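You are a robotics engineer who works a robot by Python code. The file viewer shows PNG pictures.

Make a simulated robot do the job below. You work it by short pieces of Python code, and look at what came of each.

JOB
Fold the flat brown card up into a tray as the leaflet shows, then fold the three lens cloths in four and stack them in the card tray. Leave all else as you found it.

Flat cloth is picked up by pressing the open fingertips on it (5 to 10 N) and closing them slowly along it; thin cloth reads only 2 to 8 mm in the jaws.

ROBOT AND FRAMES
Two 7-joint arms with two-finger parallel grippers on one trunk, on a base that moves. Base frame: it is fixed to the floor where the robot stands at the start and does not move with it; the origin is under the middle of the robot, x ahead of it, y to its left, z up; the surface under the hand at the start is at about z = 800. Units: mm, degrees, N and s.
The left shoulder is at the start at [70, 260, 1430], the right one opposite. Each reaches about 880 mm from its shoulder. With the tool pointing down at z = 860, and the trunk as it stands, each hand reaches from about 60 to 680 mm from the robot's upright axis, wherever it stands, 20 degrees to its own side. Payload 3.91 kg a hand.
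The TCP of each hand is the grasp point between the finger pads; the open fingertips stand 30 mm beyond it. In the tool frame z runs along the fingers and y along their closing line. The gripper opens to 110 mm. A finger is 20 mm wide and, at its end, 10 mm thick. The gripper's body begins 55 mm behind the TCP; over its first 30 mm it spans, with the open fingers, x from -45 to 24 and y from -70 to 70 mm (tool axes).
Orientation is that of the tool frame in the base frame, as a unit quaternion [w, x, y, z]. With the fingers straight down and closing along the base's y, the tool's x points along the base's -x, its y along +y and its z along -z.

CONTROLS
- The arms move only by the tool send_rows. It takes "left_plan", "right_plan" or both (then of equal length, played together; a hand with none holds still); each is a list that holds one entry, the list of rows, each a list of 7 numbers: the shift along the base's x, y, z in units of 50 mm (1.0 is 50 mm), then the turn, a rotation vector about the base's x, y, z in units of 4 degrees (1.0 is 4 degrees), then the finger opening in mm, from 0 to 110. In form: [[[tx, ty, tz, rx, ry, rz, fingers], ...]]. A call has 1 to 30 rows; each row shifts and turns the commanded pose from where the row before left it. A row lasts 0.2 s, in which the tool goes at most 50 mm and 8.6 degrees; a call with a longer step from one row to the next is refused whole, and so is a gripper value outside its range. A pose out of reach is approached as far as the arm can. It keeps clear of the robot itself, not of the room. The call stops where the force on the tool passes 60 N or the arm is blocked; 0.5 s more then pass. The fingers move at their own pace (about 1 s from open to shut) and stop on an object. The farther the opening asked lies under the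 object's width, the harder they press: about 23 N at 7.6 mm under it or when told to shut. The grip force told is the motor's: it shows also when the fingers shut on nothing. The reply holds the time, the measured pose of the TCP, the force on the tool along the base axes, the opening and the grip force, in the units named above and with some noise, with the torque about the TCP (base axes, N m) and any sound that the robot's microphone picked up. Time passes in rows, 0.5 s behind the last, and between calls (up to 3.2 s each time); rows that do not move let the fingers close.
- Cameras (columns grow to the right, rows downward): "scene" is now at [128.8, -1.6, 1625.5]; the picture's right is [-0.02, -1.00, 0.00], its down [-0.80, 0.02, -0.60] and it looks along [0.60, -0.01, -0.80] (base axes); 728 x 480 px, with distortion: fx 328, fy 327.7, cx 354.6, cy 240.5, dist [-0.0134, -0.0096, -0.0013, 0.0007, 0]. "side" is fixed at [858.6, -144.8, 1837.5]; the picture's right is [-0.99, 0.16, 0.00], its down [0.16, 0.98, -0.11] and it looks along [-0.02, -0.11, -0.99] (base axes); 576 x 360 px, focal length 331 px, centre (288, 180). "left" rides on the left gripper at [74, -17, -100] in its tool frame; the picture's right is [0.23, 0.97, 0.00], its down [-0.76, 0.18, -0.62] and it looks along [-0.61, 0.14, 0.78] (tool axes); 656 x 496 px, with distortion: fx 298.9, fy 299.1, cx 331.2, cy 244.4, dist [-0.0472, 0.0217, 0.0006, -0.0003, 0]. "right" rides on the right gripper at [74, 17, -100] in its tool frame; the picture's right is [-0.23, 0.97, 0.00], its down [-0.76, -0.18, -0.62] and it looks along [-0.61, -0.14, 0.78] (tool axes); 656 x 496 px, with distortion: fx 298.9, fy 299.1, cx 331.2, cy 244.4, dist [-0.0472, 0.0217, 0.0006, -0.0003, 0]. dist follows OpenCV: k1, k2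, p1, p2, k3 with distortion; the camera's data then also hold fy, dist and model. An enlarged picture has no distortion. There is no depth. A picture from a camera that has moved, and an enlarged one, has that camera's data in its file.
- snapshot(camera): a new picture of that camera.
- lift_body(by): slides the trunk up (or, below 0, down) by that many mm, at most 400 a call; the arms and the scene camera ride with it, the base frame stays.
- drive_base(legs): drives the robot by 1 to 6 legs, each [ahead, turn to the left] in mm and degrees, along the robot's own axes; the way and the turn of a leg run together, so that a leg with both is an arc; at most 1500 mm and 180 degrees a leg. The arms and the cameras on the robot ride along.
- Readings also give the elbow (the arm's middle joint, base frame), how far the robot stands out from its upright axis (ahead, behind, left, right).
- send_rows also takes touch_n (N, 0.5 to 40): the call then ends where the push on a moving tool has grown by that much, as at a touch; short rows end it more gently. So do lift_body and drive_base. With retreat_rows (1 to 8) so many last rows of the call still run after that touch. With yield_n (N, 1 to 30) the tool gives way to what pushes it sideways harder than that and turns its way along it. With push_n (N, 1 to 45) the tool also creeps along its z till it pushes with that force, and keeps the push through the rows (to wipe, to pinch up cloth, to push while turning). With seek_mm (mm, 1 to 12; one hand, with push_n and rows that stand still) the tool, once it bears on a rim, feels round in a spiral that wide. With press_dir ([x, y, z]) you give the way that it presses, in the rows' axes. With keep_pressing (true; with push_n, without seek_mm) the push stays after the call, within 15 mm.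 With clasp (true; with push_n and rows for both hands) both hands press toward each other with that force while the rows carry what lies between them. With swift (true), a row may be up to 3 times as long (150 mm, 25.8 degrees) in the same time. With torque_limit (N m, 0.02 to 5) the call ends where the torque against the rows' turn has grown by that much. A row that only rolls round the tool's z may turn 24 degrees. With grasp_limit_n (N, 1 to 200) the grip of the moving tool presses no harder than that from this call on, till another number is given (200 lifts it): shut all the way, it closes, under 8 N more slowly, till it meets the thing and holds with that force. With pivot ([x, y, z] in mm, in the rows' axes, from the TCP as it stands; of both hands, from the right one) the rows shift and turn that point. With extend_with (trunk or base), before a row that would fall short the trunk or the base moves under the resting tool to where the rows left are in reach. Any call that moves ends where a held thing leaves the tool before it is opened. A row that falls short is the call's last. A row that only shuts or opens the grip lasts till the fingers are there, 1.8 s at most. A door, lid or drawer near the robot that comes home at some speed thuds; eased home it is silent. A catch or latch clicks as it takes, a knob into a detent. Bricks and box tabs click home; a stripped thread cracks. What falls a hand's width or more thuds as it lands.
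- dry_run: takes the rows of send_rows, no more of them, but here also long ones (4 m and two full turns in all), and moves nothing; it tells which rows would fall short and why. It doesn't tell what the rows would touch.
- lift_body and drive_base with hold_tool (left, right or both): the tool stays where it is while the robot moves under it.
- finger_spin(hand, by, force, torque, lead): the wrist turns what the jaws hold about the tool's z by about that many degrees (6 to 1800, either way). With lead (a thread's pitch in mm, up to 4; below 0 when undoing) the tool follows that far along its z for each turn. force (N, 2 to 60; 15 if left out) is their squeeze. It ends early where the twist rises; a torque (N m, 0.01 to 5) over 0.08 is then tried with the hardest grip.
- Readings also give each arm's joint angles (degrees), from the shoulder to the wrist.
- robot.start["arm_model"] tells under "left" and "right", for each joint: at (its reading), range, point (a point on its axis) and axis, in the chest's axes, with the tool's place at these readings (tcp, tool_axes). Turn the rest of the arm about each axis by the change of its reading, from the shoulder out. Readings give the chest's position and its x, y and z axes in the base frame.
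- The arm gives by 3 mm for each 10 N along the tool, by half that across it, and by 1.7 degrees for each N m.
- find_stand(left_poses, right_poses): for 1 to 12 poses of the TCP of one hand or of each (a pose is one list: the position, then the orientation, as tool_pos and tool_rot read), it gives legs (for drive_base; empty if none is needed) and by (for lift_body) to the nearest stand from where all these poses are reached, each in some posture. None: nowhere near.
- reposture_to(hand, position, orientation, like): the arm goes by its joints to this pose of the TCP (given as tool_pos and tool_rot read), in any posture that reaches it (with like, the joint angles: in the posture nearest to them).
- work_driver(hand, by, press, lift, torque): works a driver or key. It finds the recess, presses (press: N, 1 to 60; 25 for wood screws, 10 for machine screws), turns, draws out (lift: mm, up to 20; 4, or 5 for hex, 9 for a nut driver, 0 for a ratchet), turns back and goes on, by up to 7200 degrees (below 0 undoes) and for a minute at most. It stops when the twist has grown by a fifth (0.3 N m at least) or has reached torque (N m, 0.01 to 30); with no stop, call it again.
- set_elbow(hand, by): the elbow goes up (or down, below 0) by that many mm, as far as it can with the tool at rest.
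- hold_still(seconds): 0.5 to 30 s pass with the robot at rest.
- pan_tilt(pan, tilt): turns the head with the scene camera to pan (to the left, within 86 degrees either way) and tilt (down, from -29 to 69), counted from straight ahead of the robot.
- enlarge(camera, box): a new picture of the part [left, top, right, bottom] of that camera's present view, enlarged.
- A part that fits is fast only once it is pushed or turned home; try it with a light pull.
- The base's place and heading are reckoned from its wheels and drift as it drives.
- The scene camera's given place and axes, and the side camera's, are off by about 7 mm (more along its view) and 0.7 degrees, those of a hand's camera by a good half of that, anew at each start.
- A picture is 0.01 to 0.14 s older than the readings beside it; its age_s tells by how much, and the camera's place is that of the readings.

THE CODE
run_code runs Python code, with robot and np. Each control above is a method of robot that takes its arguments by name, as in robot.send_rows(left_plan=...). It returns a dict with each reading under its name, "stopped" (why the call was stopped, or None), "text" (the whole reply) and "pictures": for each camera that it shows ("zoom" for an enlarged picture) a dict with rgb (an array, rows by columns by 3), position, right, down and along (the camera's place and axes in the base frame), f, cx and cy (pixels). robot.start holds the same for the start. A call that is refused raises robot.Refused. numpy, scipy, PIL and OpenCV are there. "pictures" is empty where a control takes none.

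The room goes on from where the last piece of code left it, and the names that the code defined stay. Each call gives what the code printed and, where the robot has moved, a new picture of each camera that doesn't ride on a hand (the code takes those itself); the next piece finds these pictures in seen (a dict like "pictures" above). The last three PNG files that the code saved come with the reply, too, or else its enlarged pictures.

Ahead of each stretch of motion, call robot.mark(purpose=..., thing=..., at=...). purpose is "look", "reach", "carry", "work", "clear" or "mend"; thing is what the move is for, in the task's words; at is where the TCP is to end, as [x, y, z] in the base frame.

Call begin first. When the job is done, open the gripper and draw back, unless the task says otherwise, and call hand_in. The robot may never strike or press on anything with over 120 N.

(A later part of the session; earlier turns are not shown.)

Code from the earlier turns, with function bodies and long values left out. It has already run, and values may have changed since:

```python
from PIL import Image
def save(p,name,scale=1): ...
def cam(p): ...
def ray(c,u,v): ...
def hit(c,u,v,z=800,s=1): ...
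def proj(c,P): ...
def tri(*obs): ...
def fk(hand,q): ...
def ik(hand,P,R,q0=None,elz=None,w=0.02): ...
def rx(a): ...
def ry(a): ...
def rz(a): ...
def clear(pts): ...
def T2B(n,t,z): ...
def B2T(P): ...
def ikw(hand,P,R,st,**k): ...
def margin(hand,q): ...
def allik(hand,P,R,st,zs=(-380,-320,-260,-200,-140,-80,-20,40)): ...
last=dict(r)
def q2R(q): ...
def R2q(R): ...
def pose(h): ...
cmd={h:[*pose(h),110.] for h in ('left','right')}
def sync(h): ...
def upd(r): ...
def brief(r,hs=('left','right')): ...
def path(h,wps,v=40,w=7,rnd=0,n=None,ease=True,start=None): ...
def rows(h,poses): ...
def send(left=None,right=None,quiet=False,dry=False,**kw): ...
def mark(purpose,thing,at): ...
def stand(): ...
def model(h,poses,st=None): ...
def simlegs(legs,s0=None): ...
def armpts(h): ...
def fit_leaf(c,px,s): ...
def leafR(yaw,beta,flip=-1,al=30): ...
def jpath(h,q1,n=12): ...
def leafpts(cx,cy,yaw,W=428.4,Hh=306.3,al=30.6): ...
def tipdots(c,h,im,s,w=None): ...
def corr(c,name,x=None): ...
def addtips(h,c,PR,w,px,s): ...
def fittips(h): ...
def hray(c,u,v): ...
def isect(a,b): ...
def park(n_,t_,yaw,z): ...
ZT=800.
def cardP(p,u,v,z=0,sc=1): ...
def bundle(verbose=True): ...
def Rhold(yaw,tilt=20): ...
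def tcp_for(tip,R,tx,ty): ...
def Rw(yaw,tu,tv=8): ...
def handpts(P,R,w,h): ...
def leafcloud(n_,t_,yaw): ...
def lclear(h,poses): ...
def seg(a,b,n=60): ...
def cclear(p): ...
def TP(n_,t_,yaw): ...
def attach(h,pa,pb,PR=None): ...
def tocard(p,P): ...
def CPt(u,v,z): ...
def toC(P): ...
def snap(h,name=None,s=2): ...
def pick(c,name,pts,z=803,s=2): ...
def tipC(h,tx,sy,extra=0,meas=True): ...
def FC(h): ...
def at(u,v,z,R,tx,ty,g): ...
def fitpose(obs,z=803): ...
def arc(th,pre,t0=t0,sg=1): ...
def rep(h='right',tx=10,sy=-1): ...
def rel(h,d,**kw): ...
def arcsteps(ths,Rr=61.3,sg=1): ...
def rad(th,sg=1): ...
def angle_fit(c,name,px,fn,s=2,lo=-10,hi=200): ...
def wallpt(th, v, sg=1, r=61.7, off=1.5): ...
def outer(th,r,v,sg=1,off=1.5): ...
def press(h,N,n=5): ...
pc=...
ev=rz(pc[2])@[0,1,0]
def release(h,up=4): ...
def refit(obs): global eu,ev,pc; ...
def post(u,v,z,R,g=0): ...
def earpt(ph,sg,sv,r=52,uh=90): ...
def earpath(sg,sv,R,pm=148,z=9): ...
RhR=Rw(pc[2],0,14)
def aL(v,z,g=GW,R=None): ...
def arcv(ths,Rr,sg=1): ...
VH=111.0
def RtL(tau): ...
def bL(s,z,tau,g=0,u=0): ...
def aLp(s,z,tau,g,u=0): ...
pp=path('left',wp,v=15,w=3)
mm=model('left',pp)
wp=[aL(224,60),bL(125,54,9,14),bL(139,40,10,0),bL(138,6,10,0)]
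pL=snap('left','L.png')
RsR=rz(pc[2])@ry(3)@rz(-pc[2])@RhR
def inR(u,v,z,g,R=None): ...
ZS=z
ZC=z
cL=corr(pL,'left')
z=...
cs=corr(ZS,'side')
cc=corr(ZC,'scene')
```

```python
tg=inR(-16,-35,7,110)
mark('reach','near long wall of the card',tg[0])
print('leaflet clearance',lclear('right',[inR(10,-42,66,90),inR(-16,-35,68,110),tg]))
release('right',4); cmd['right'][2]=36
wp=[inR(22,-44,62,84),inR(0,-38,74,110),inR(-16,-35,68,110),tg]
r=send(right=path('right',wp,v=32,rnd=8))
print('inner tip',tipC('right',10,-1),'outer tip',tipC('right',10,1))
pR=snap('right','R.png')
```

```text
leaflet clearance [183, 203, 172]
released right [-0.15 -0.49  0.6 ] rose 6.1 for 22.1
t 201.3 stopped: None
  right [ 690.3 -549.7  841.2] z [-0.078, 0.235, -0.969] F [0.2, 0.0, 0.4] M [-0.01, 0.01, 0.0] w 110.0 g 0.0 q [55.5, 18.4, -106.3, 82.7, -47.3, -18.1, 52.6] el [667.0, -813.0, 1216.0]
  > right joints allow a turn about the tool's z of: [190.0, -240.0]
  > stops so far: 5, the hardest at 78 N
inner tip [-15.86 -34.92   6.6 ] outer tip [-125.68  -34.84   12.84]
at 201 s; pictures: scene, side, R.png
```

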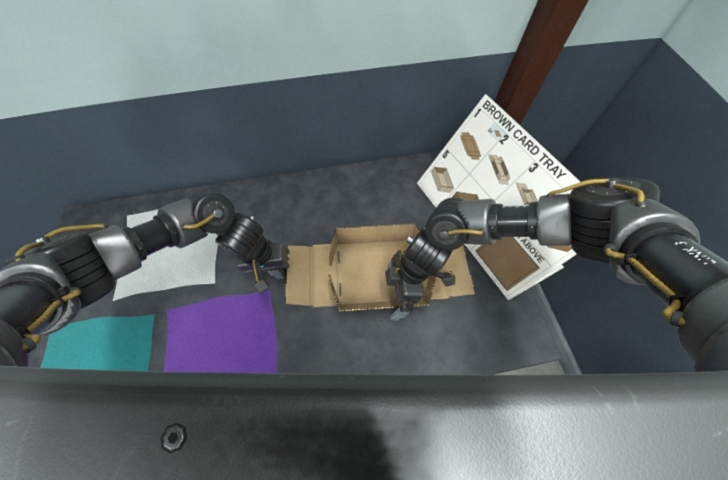

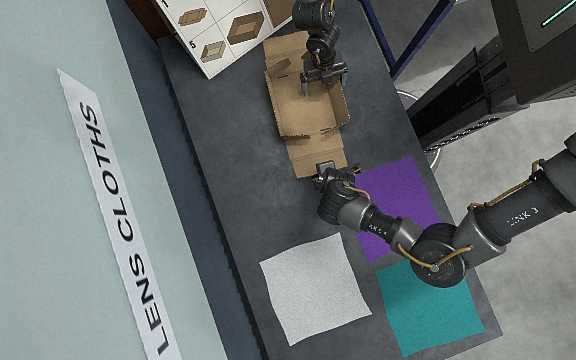

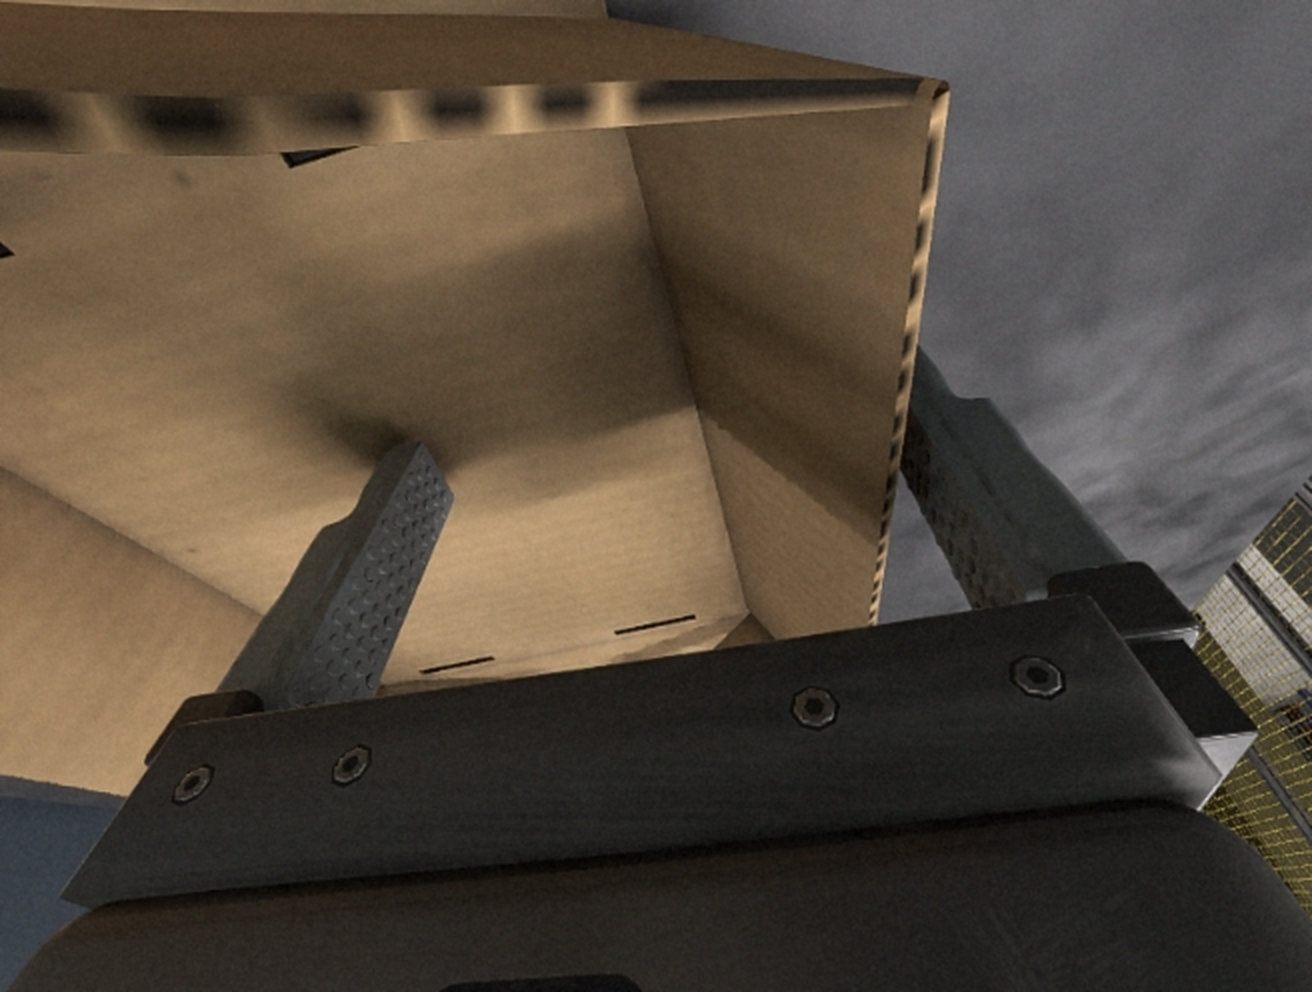

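```python
mark('work','near long wall of the card',inR(-16,-35,3,75)[0])
rws=[inR(-16,-35,1.5,110),inR(-16,-35,-4.5,110)]+[inR(-16,-35,-5-0.3*k,110-35*k/7) for k in range(1,8)]
r=send(right=rws); print('inner tip',tipC('right',10,-1),'outer tip',tipC('right',10,1),FC('right'))
if not r['stopped']:
    press('right',34,6)
    print('inner tip',tipC('right',10,-1),'outer tip',tipC('right',10,1),last['right_gripper_width'],last['right_grip_force'],last['right_ft_torque'])
pR=snap('right','R.png'); pL=snap('left')
ZS=robot.enlarge(camera='side',box=[250,50,400,180])['pictures']['zoom']; save(ZS,'S.png')
ZC=robot.enlarge(camera='scene',box=[270,200,480,330])['pictures']['zoom']; save(ZC,'Z.png')
```

```text
t 203.5 stopped: None
  right [ 706.6 -548.3  835.5] z [-0.047, 0.239, -0.97] F [-5.7, -4.6, 25.7] M [-0.12, -0.99, -0.23] w 74.5 g 0.0 q [55.3, 17.4, -106.1, 78.8, -45.7, -17.1, 49.7] el [667.0, -806.0, 1214.0]
  > right joints allow a turn about the tool's z of: [210.0, -240.0]
  > stops so far: 5, the hardest at 78 N
inner tip [-16.19 -35.07   3.03] outer tip [-90.67 -34.95   4.93] [-6.11 -4.03 25.7 ]
pressing right None [-8.06 -5.45 34.4 ]
inner tip [-16.2  -34.97   2.95] outer tip [-89.89 -34.66   4.23] 73.7 0.0 [-0.14, -1.17, -0.2]
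at 205 s; pictures: scene, side, R.png, S.png, Z.png
```

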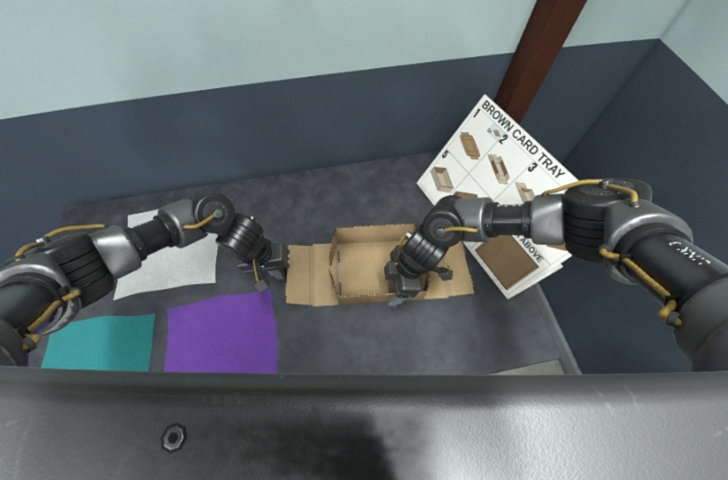

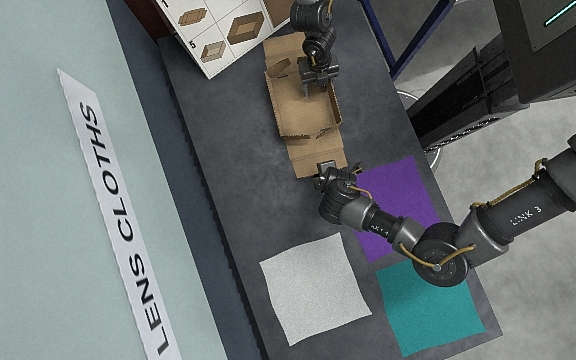

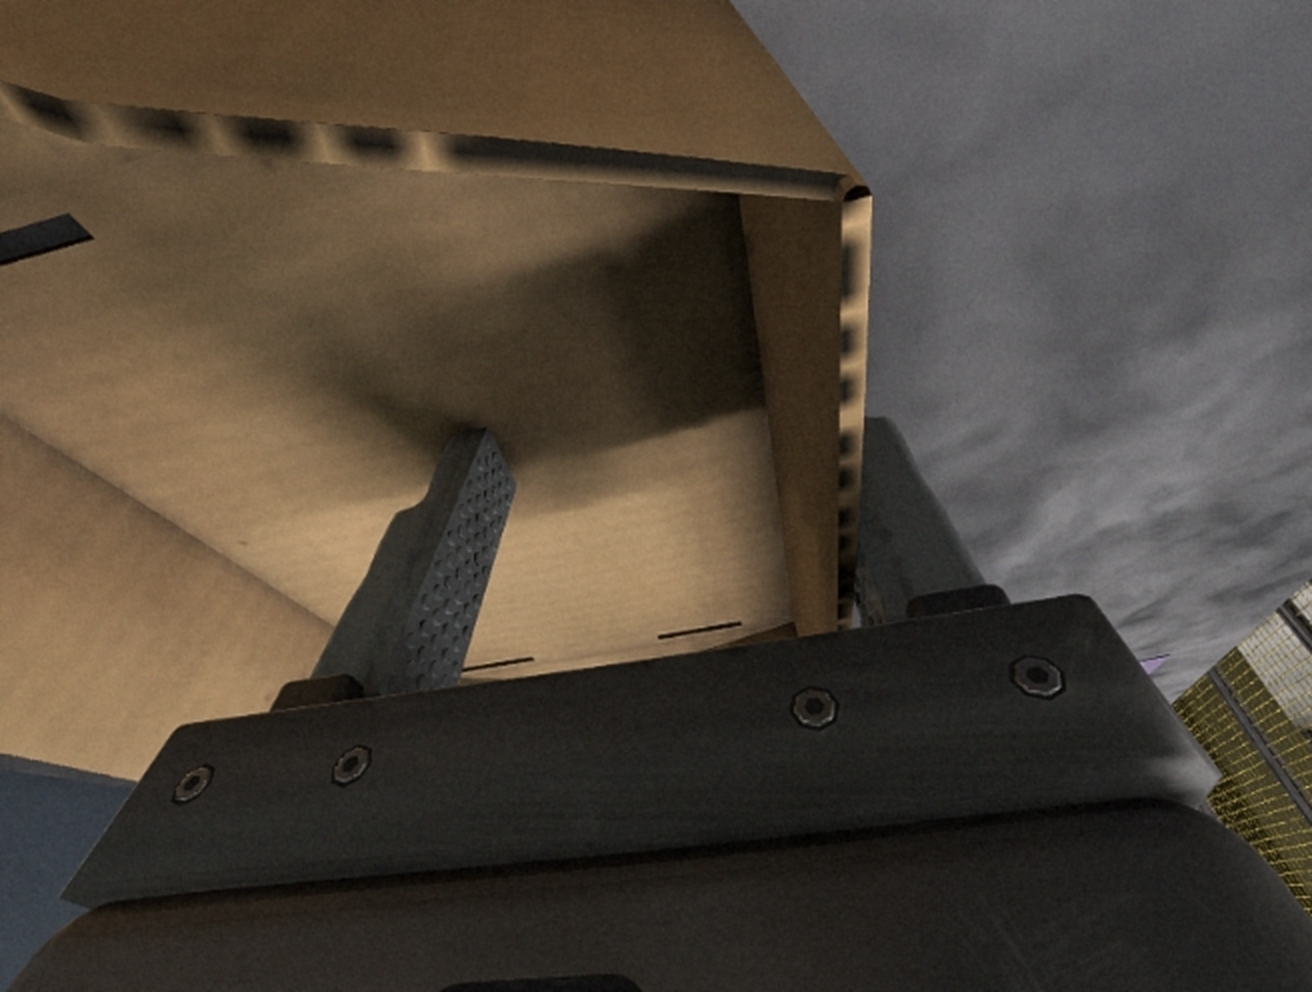

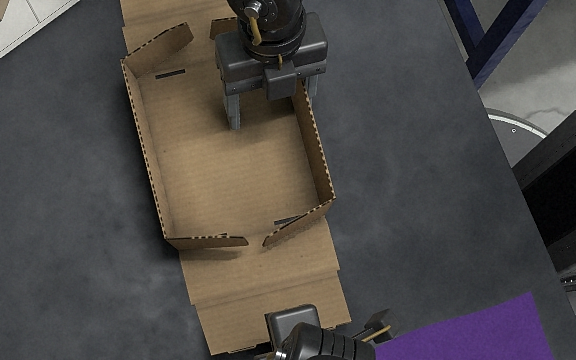

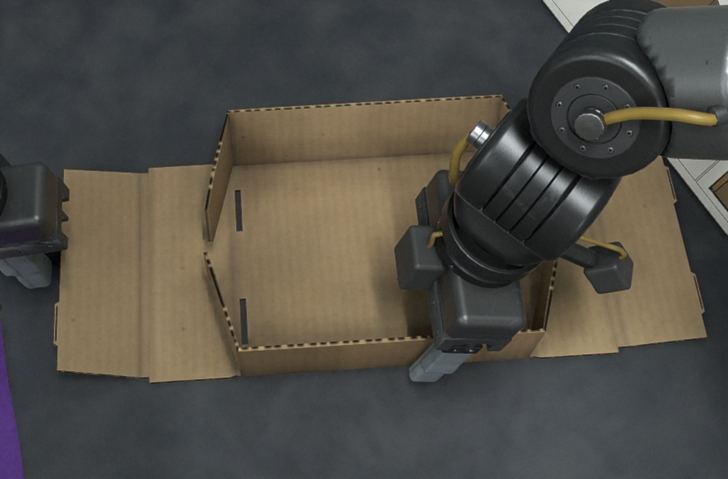

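```python
mark('work','left end wall of the card',bL(61,83,12)[0])
wp=[bL(124,4.5,10),bL(115,21,10),bL(101,44,10),bL(82,66,11),bL(61,83,12)]
r=send(left=path('left',wp,v=11,rnd=4))
print('B back tip',tipC('left',0,-1,10)-[0,VH,0],FC('left'),FC('right'))
pL=snap('left','L.png')
ZC=robot.enlarge(camera='scene',box=[270,200,480,330])['pictures']['zoom']; save(ZC,'Z.png')
```

```text
t 207.8 stopped: None
  left [ 737.3 -323.3  911.9] z [0.024, -0.2, -0.98] F [0.7, 2.7, -1.3] M [0.05, -0.01, 0.0] w 0.0 g 18.1 q [44.7, 24.8, -68.5, 87.1, -74.3, -33.2, 140.3] el [611.0, -69.0, 1187.0]
  > left joints allow a turn about the tool's z of: [340.0, -30.0]
  > stops so far: 5, the hardest at 78 N
B back tip [-0.36 61.59 84.53] [ 0.96  2.62 -1.3 ] [-11.2   -5.75  34.9 ]
at 208 s; pictures: scene, side, L.png, Z.png
```

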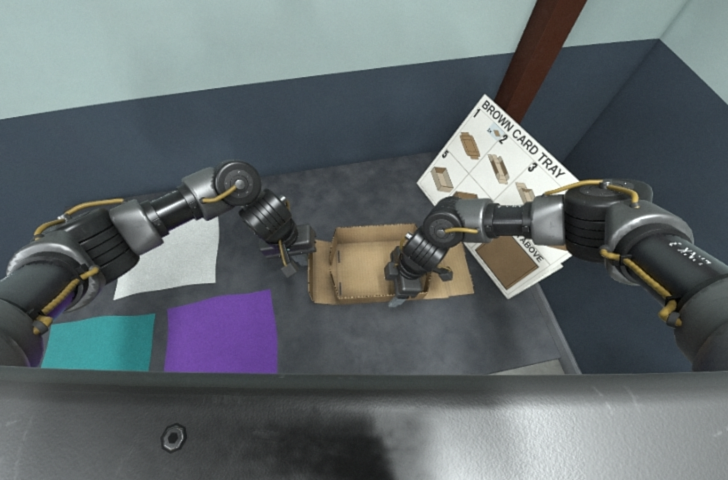

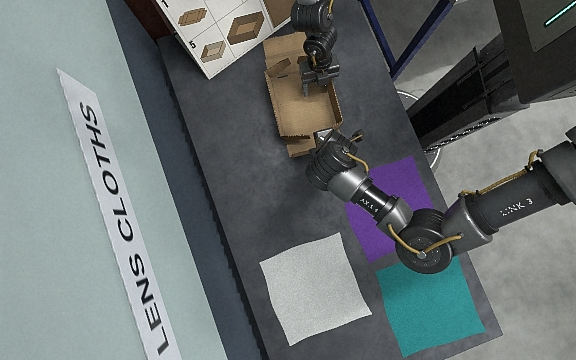

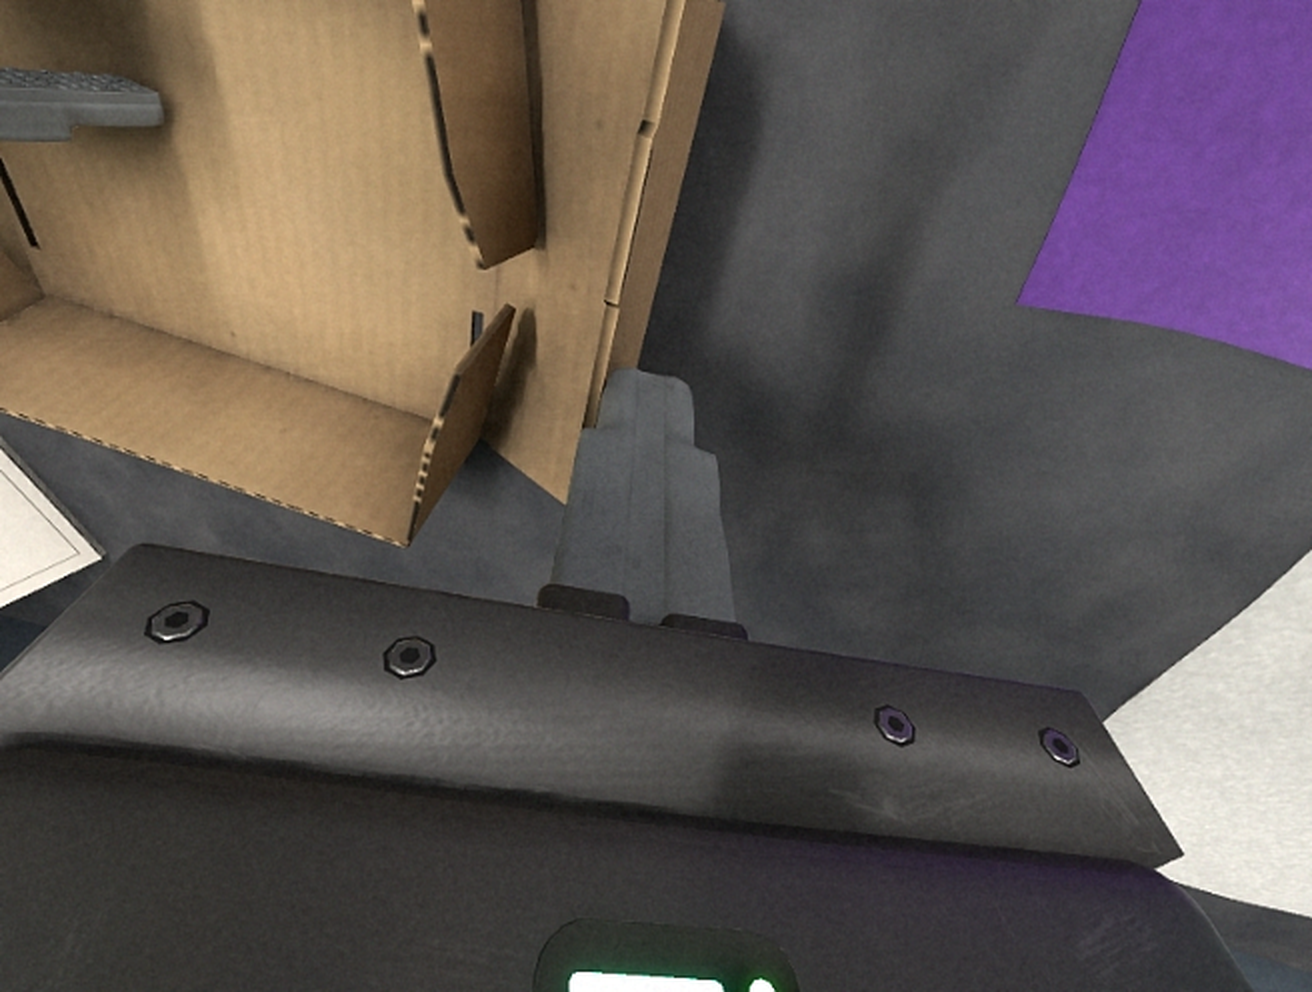

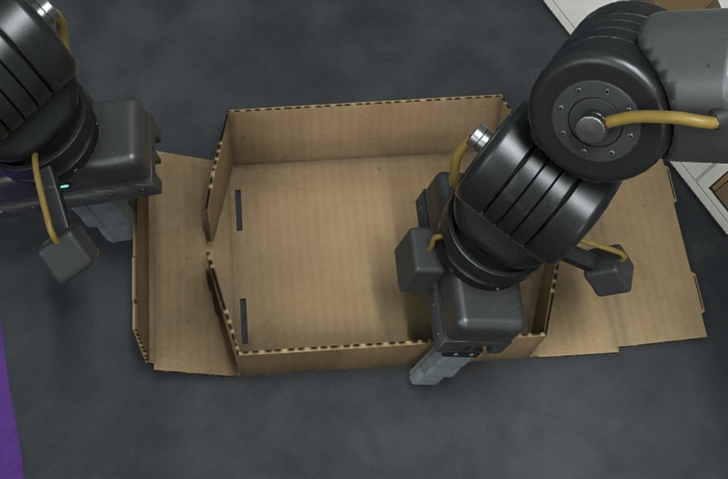

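```python
def hitu(c,px,py,u,s=2):
    o,d=ray(c,px/s,py/s);oc=toC(o);dc=rz(-pc[2])@d;p=oc+dc*(u-oc[0])/dc[0];return p-[0,VH,0]
cL=corr(pL,'left');cc=corr(ZC,'scene')
print('tip by tab -28',hitu(cL,606,306,-28),'tab -63',hitu(cL,640,137,-63))
print('rim far',hitu(cL,567,503,87),'base far',hitu(cL,478,440,87))
print('scene: rim near',hitu(cc,155,372,-87,1),'base near',hitu(cc,238,376,-87,1),'tip near',hitu(cc,133,330,-84,1),hitu(cc,148,363,-84,1))
print(tipC('right',10,-1),tipC('right',10,1),last['right_gripper_width'],last['right_grip_force'])
```

```text
tip by tab -28 [-28.    60.37  96.22] tab -63 [-63.    66.65 126.3 ]
rim far [87.   45.47 26.09] base far [87.   -3.04  4.48]
scene: rim near [-87.    54.81  26.32] base near [-87.    -2.67   4.58] tip near [-84.    60.4  105.02] [-84.    58.39  37.89]
[-16.01 -34.83   2.98] [-92.2  -34.47   4.  ] 76.2 1.7
at 208 s; pictures: none, as the robot has not moved
```

```python
HH=np.array([-2.,1.5]);L1,L2,L3=62,8,60
dv=lambda a:np.array([np.cos(np.radians(a)),np.sin(np.radians(a))])
def flap(t1,al):
    c1=HH+L1*dv(t1);c2=c1+L2*dv(t1+al/2);return c1,c2,c2+L3*dv(t1+al)
def onin(t1,al,l): return flap(t1,al)[1]+l*dv(t1+al)+1.5*dv(t1+al-90)     # outer face of the inner panel
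def onout(t1,e): return HH+(L1-e)*dv(t1)+1.5*dv(t1-90)                    # outer face of the outer wall
print(flap(23,62),onin(23,62,51))
import matplotlib; matplotlib.use('Agg'); import matplotlib.pyplot as plt
def fingers2d(pose_,sg=1):
    P,R,g=pose_;out=[]
    for sy in (-1,1):
        pts=[(g/2,30),(g/2+7,30),(g/2+10,26),(g/2+10,8),(g/2+15,7),(g/2+15,-55),(g/2,-55),(g/2,30)]
        out.append(np.array([(lambda c:(sg*c[1]-VH,c[2]))(toC(P+R@[0,sy*a,b])) for a,b in pts]))
    out.append(np.array([(lambda c:(sg*c[1]-VH,c[2]))(toC(P+R@[0,a,b])) for a,b in [(-70,-55),(70,-55),(70,-85),(-70,-85),(-70,-55)]]))
    return out
def draw(items,name='P.png',sg=1):
    n=len(items);fig,ax=plt.subplots((n+3)//4,4,figsize=(16,4*((n+3)//4)));ax=ax.ravel()
    for a,(st,po) in zip(ax,items):
        f=np.array([[-100,1.5],HH,*flap(*st)]);a.plot(*f.T,'-',c='peru',lw=4)
        for q in fingers2d(po,sg): a.plot(*q.T,'k',lw=1)
        a.plot([-6,-6],[3,62],'g',lw=2);a.plot([10],[77],'gx');a.axhline(0,c='gray');a.set_xlim(-90,190);a.set_ylim(-10,200);a.set_aspect('equal');a.set_title(str(st));a.grid(alpha=.3)
    plt.tight_layout();plt.savefig(name,dpi=80);plt.close()
X1=[((22,72),24,14,50),((22,85),38,36,49),((21,100),50,56,49),((19,114),55,62,49)]
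items=[((23,62),tuple(cmd['left']))]+[(st,bL(*onin(*st,l),tau,g)) for st,tau,g,l in X1]
X2=[((25,108),55,52,8),((45,90),55,50,11),((68,68),55,50,13),((90,50),52,52,15),((90,85),28,52,17),((90,130),10,38,26),((90,176),0,12,42)]
items+=[(st,aLp(*onout(st[0],e),tau,g)) for st,tau,g,e in X2]
draw(items)
pp=path('left',[it[1] for it in items[1:]],v=15,w=4);mm=model('left',pp)
for k in range(0,len(mm),3):
    q,e,a,pts,P,R=mm[k];print(k,toC(P).round(0),np.round(q,0),round(e,2),round(a,2),pts[3].round(0))
r=send(left=[it[1] for it in items[1:]],dry=True)
```

```text
(array([55.07, 25.73]), array([59.77, 32.2 ]), array([65.  , 91.97])) [65.71 82.87]
Traceback (most recent call last):
  File "code85", line 8, in <module>
    import matplotlib; matplotlib.use('Agg'); import matplotlib.pyplot as plt
    ^^^^^^^^^^^^^^^^^
ModuleNotFoundError: No module named 'matplotlib'
at 208 s; pictures: none, as the robot has not moved
```

```python
from PIL import ImageDraw
def fingers2d(pose_,sg=1):
    P,R,g=pose_;out=[]
    for sy in (-1,1):
        pts=[(g/2,30),(g/2+7,30),(g/2+10,26),(g/2+10,8),(g/2+15,7),(g/2+15,-55),(g/2,-55),(g/2,30)]
        out.append(np.array([(lambda c:(sg*c[1]-VH,c[2]))(toC(P+R@[0,sy*a,b])) for a,b in pts]))
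    out.append(np.array([(lambda c:(sg*c[1]-VH,c[2]))(toC(P+R@[0,a,b])) for a,b in [(-70,-55),(70,-55),(70,-85),(-70,-85),(-70,-55)]]))
    return out
def draw(items,name='P.png',sg=1,k=1.5):
    n=len(items);W,Hh=int(270*k),int(210*k);im=Image.new('RGB',(4*W,((n+3)//4)*Hh),'white');d=ImageDraw.Draw(im)
    for i,(st,po) in enumerate(items):
        ox,oy=(i%4)*W,(i//4)*Hh;T=lambda q:[(ox+(p[0]+85)*k,oy+Hh-(p[1]+10)*k) for p in q]
        d.line(T([(-85,0),(180,0)]),fill='gray');d.line(T([[-80,1.5],HH,*flap(*st)]),fill='peru',width=int(3*k))
        for q in fingers2d(po,sg): d.line(T(q),fill='black')
        d.line(T([(-6,3),(-6,62)]),fill='green',width=2);d.line(T([(9,77),(11,77)]),fill='green',width=3);d.text((ox+5,oy+5),str(st),fill='red')
    im.save(name)
X1=[((23,72),24,14,50),((22,85),38,36,49),((21,100),50,56,49),((19,114),55,62,49)]
items=[((24,64),tuple(cmd['left']))]+[(st,bL(*onin(*st,l),tau,g)) for st,tau,g,l in X1]
X2=[((25,108),55,52,8),((45,90),55,50,11),((68,68),55,50,13),((90,50),52,52,15),((90,85),28,52,17),((90,130),10,38,26),((90,176),0,12,42)]
items+=[(st,aLp(*onout(st[0],e),tau,g)) for st,tau,g,e in X2]
draw(items)
pp=path('left',[it[1] for it in items[1:]],v=15,w=4);mm=model('left',pp)
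for k in range(0,len(mm),3):
    q,e,a,pts,P,R=mm[k];print(k,toC(P).round(0),np.round(q,0),round(e,2),round(a,2),pts[3].round(0))
r=send(left=[it[1] for it in items[1:]],dry=True)
```

```text
0 [  0. 189. 109.] [ 44.  26. -68.  88. -72. -32. 139.] 0.0 0.0 [ 605.  -61. 1184.]
3 [  0. 195. 102.] [ 39.  31. -64.  88. -62. -23. 127.] 0.0 0.0 [ 573.  -29. 1175.]
6 [  0. 197.  87.] [ 33.  34. -61.  84. -52. -11. 116.] 0.0 0.0 [ 546.  -15. 1164.]
9 [ -0. 194.  67.] [ 30.  32. -60.  74. -47.   5. 106.] 0.0 0.0 [ 532.  -21. 1150.]
12 [ -0. 169.  61.] [ 29.  29. -60.  68. -45.  12. 102.] 0.0 0.0 [ 534.  -41. 1139.]
15 [ -0. 133.  85.] [ 30.  27. -59.  74. -45.   5. 107.] 0.0 0.0 [ 539.  -50. 1137.]
18 [  0. 113.  87.] [ 33.  25. -61.  78. -48.  -8. 114.] 0.0 0.0 [ 556.  -66. 1141.]
21 [  0. 105.  86.] [ 37.  21. -64.  80. -54. -21. 121.] 0.0 0.0 [ 580.  -88. 1149.]
24 [ -0. 100.  79.] [ 41.  16. -68.  77. -61. -31. 129.] 0.0 0.0 [ 605. -122. 1158.]
27 [-0. 98. 68.] [ 44.   9. -72.  69. -69. -39. 136.] 0.0 0.0 [ 625. -167. 1167.]
30 [  0. 104.  52.] [ 46.   4. -75.  60. -72. -42. 137.] 0.0 0.0 [ 633. -202. 1172.]
every row is in reach
at 208 s; pictures: scene, side, P.png
```

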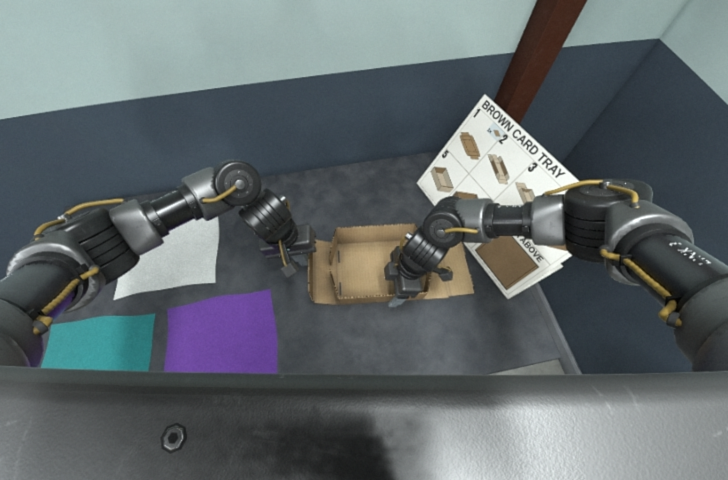

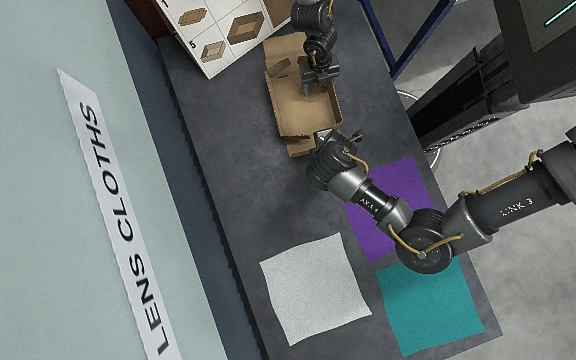

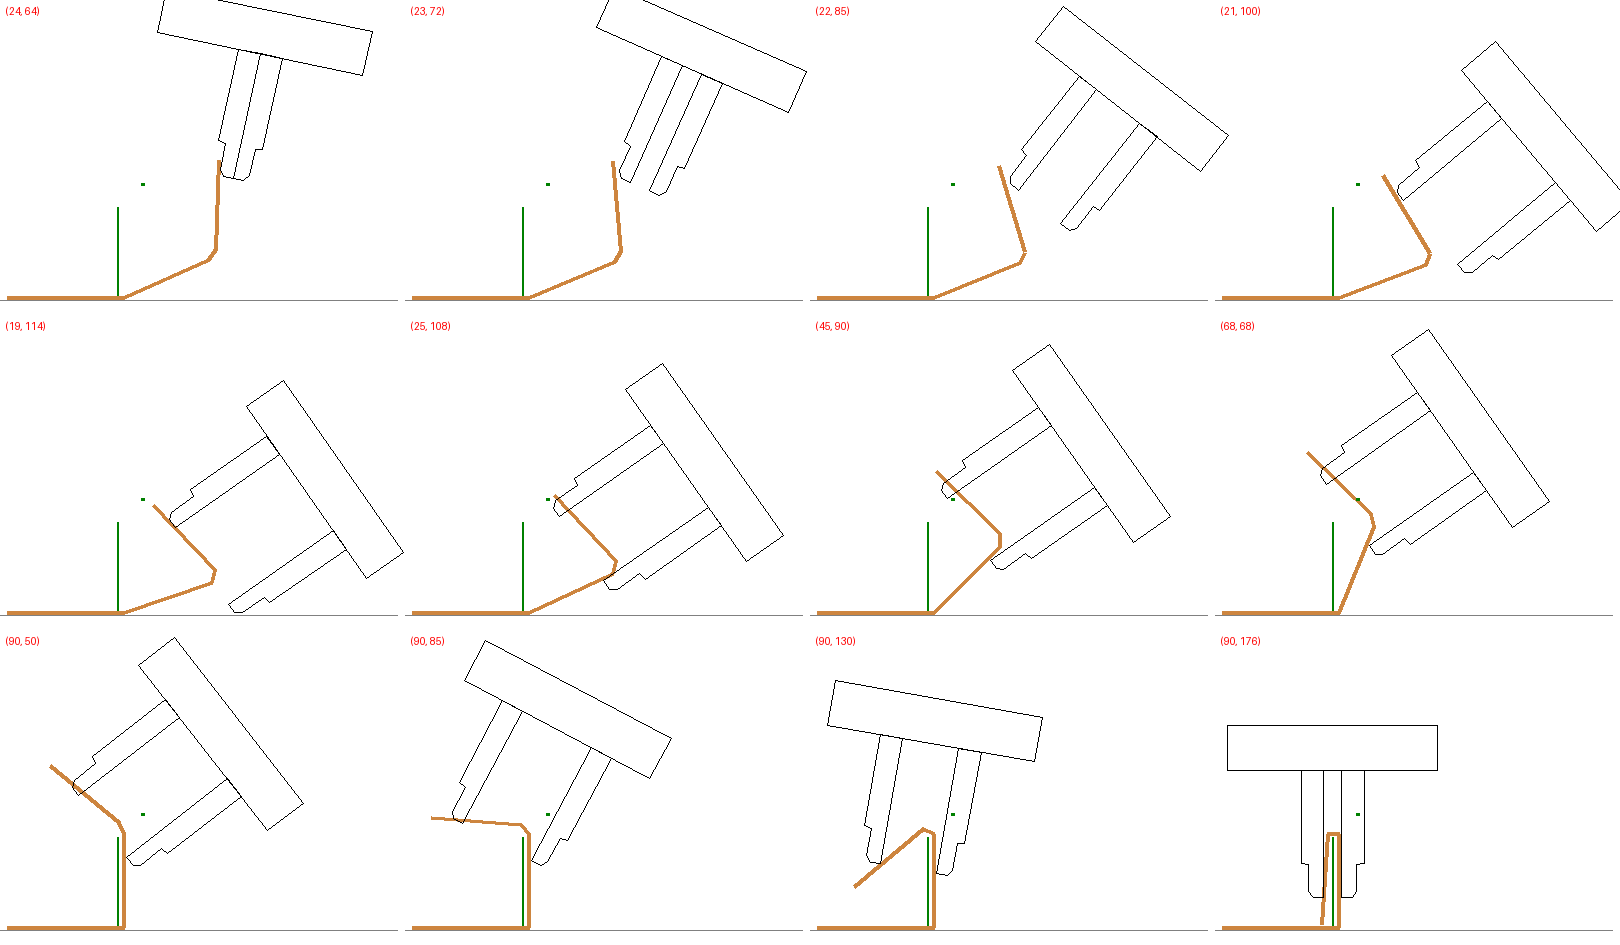

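```python
X1=[((23,73),20,26,49),((22,84),31,52,48),((21,98),46,55,47),((20,109),57,55,47),((19,116),62,55,47)]
wp=[bL(*(onin(*st,l)+1.5*dv(st[0]+st[1]+90)*(tau<50)),tau,g) for st,tau,g,l in X1]
draw([(x[0],w) for x,w in zip(X1,wp)])
print([f.min(0).round(1) for f in fingers2d(wp[-1])])
mark('work','left end wall of the card',wp[-1][0])
r=send(left=path('left',wp,v=12,w=4.5))
print('B pad tip',tipC('left',0,-1)-[0,VH,0],'A pad tip',tipC('left',0,1)-[0,VH,0],FC('left'),FC('right'))
pL=snap('left','L.png')
ZC=robot.enlarge(camera='scene',box=[270,200,480,330])['pictures']['zoom']; save(ZC,'Z.png')
```

```text
[array([27.7, 54.9]), array([56.8, -0.6]), array([86. ,  8.8])]
t 210.6 stopped: None
  left [ 738.7 -329.2  847.7] z [0.086, -0.881, -0.466] F [0.4, 2.8, 1.5] M [-0.19, -0.01, -0.02] w 55.5 g 0.1 q [30.0, 27.2, -61.7, 56.1, -44.0, 26.7, 95.8] el [540.0, -55.0, 1137.0]
  > left joints allow a turn about the tool's z of: [330.0, -120.0]
  > stops so far: 5, the hardest at 78 N
B pad tip [ 0.28 31.94 58.28] A pad tip [ 0.45 57.8   9.17] [0.67 2.75 1.5 ] [-9.26 -5.44 34.3 ]
at 211 s; pictures: scene, side, P.png, L.png, Z.png
```

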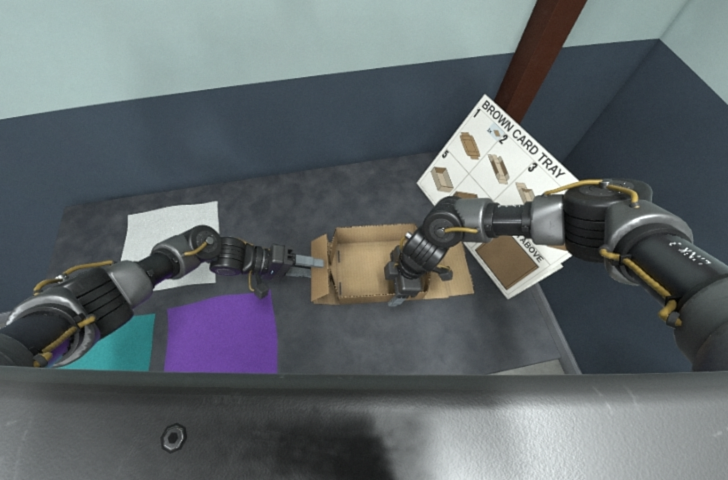

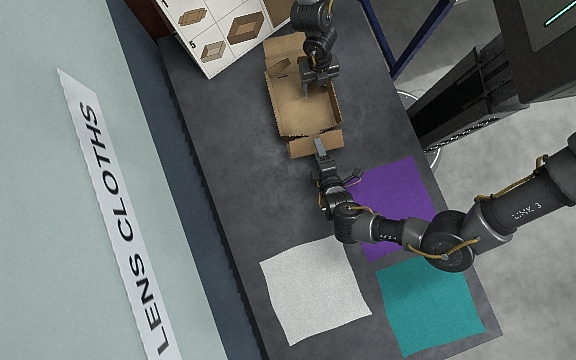

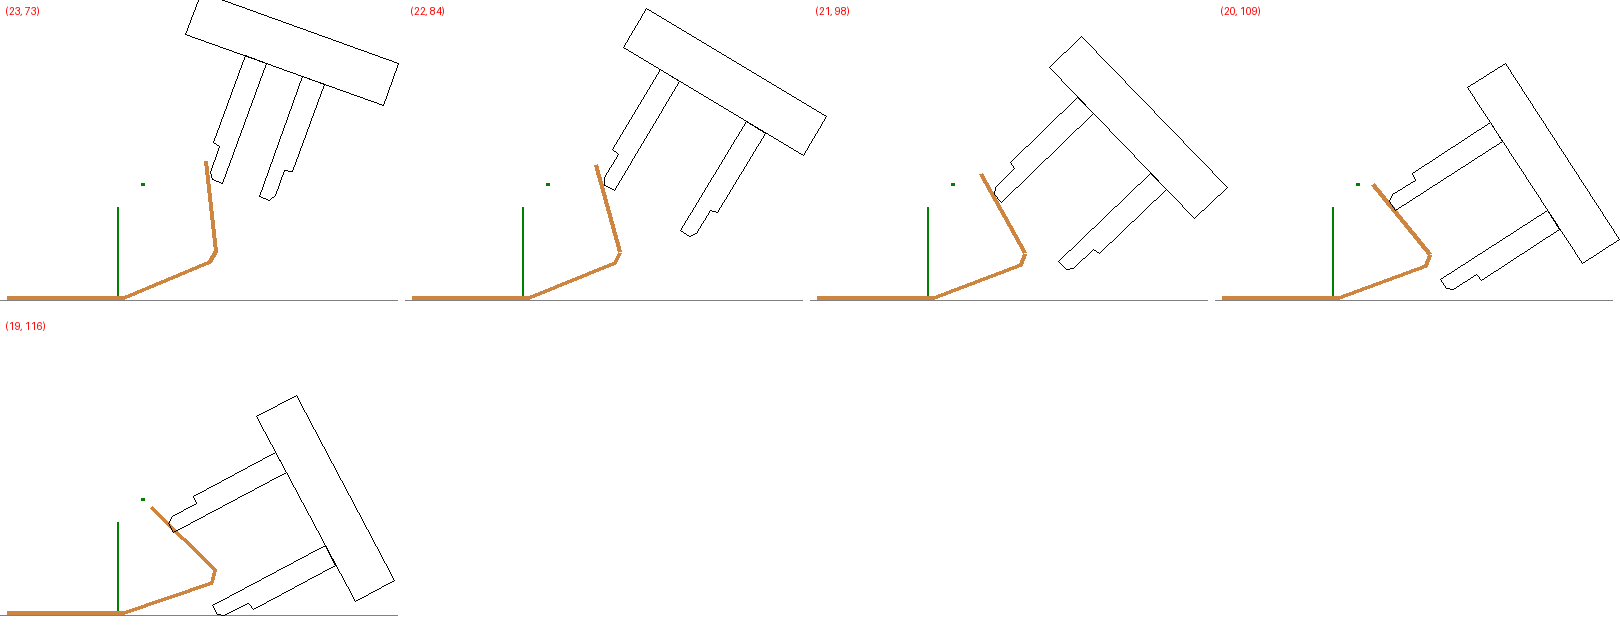

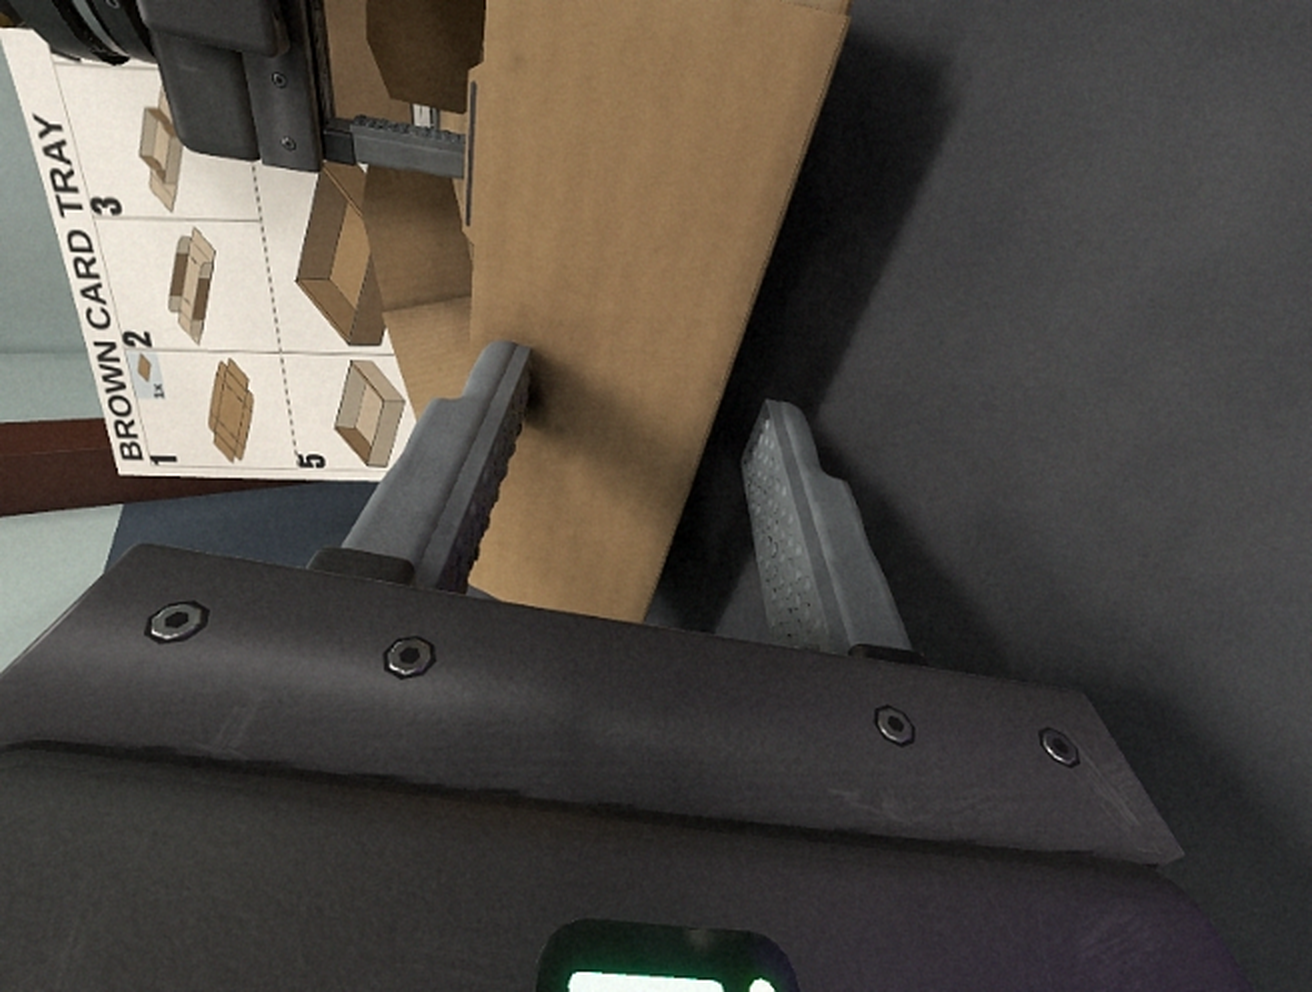

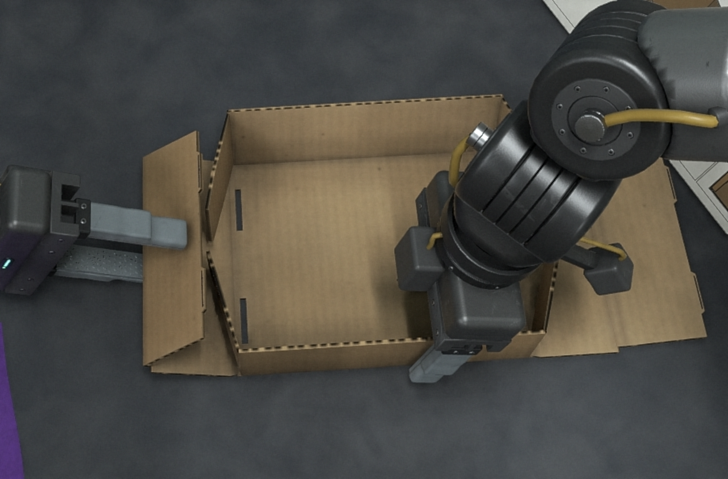

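```python
cL=corr(pL,'left');cc=corr(ZC,'scene')
print('scene c1',hitu(cc,151,372,-87,1),'c2',hitu(cc,143,365,-84,1),'tip',hitu(cc,202,337,-84,1),'far c2',hitu(cc,143,157,84,1),'far tip',hitu(cc,196,131,84,1))
print('left: c2 near',hitu(cL,852,15,-84),'tab',hitu(cL,474,240,-28),hitu(cL,482,63,-63))
print(flap(19,116),flap(16,119))
```

```text
scene c1 [-87.    57.6   27.24] c2 [-84.    62.32  34.64] tip [-84.    17.62  83.59] far c2 [84.   61.87 30.33] far tip [84.   18.26 65.35]
left: c2 near [-84.    31.65  -1.71] tab [-28.    19.4   69.15] [-63.    44.43  75.9 ]
(array([56.62, 21.69]), array([58.42, 29.48]), array([16.  , 71.91])) (array([57.6 , 18.59]), array([59.6 , 26.33]), array([17.17, 68.76]))
at 211 s; pictures: none, as the robot has not moved
```

```python
X2=[((20,116),62,46,5),((35,100),62,46,7),((50,85),62,46,9),((65,70),61,46,11),((78,60),57,46,13),((90,56),51,46,15)]
wp=[aLp(*onout(st[0],e),tau,g) for st,tau,g,e in X2]
mark('work','left end wall of the card',wp[-1][0])
r=send(left=path('left',wp[:1],n=2)+path('left',wp[1:],v=10,w=4,start=wp[0]))
print('B pad tip',tipC('left',0,-1)-[0,VH,0],'A pad tip',tipC('left',0,1)-[0,VH,0],FC('left'),FC('right'))
pL=snap('left','L.png')
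ZC=robot.enlarge(camera='scene',box=[270,200,480,330])['pictures']['zoom']; save(ZC,'Z.png')
ZS=robot.enlarge(camera='side',box=[250,70,370,190])['pictures']['zoom']; save(ZS,'S.png')
```

```text
t 213.4 stopped: None
  left [ 744.4 -392.   887.9] z [0.078, -0.772, -0.631] F [-0.3, 2.4, 0.2] M [0.04, -0.01, 0.0] w 46.5 g 0.3 q [30.6, 25.9, -58.9, 75.1, -46.1, 0.1, 109.1] el [546.0, -62.0, 1137.0]
  > left joints allow a turn about the tool's z of: [330.0, -90.0]
  > stops so far: 5, the hardest at 78 N
B pad tip [  0.05 -29.58  87.01] A pad tip [ 0.17 -0.25 50.93] [-0.07  2.42  0.2 ] [-8.24 -5.23 34.3 ]
at 213 s; pictures: scene, side, L.png, Z.png, S.png
```

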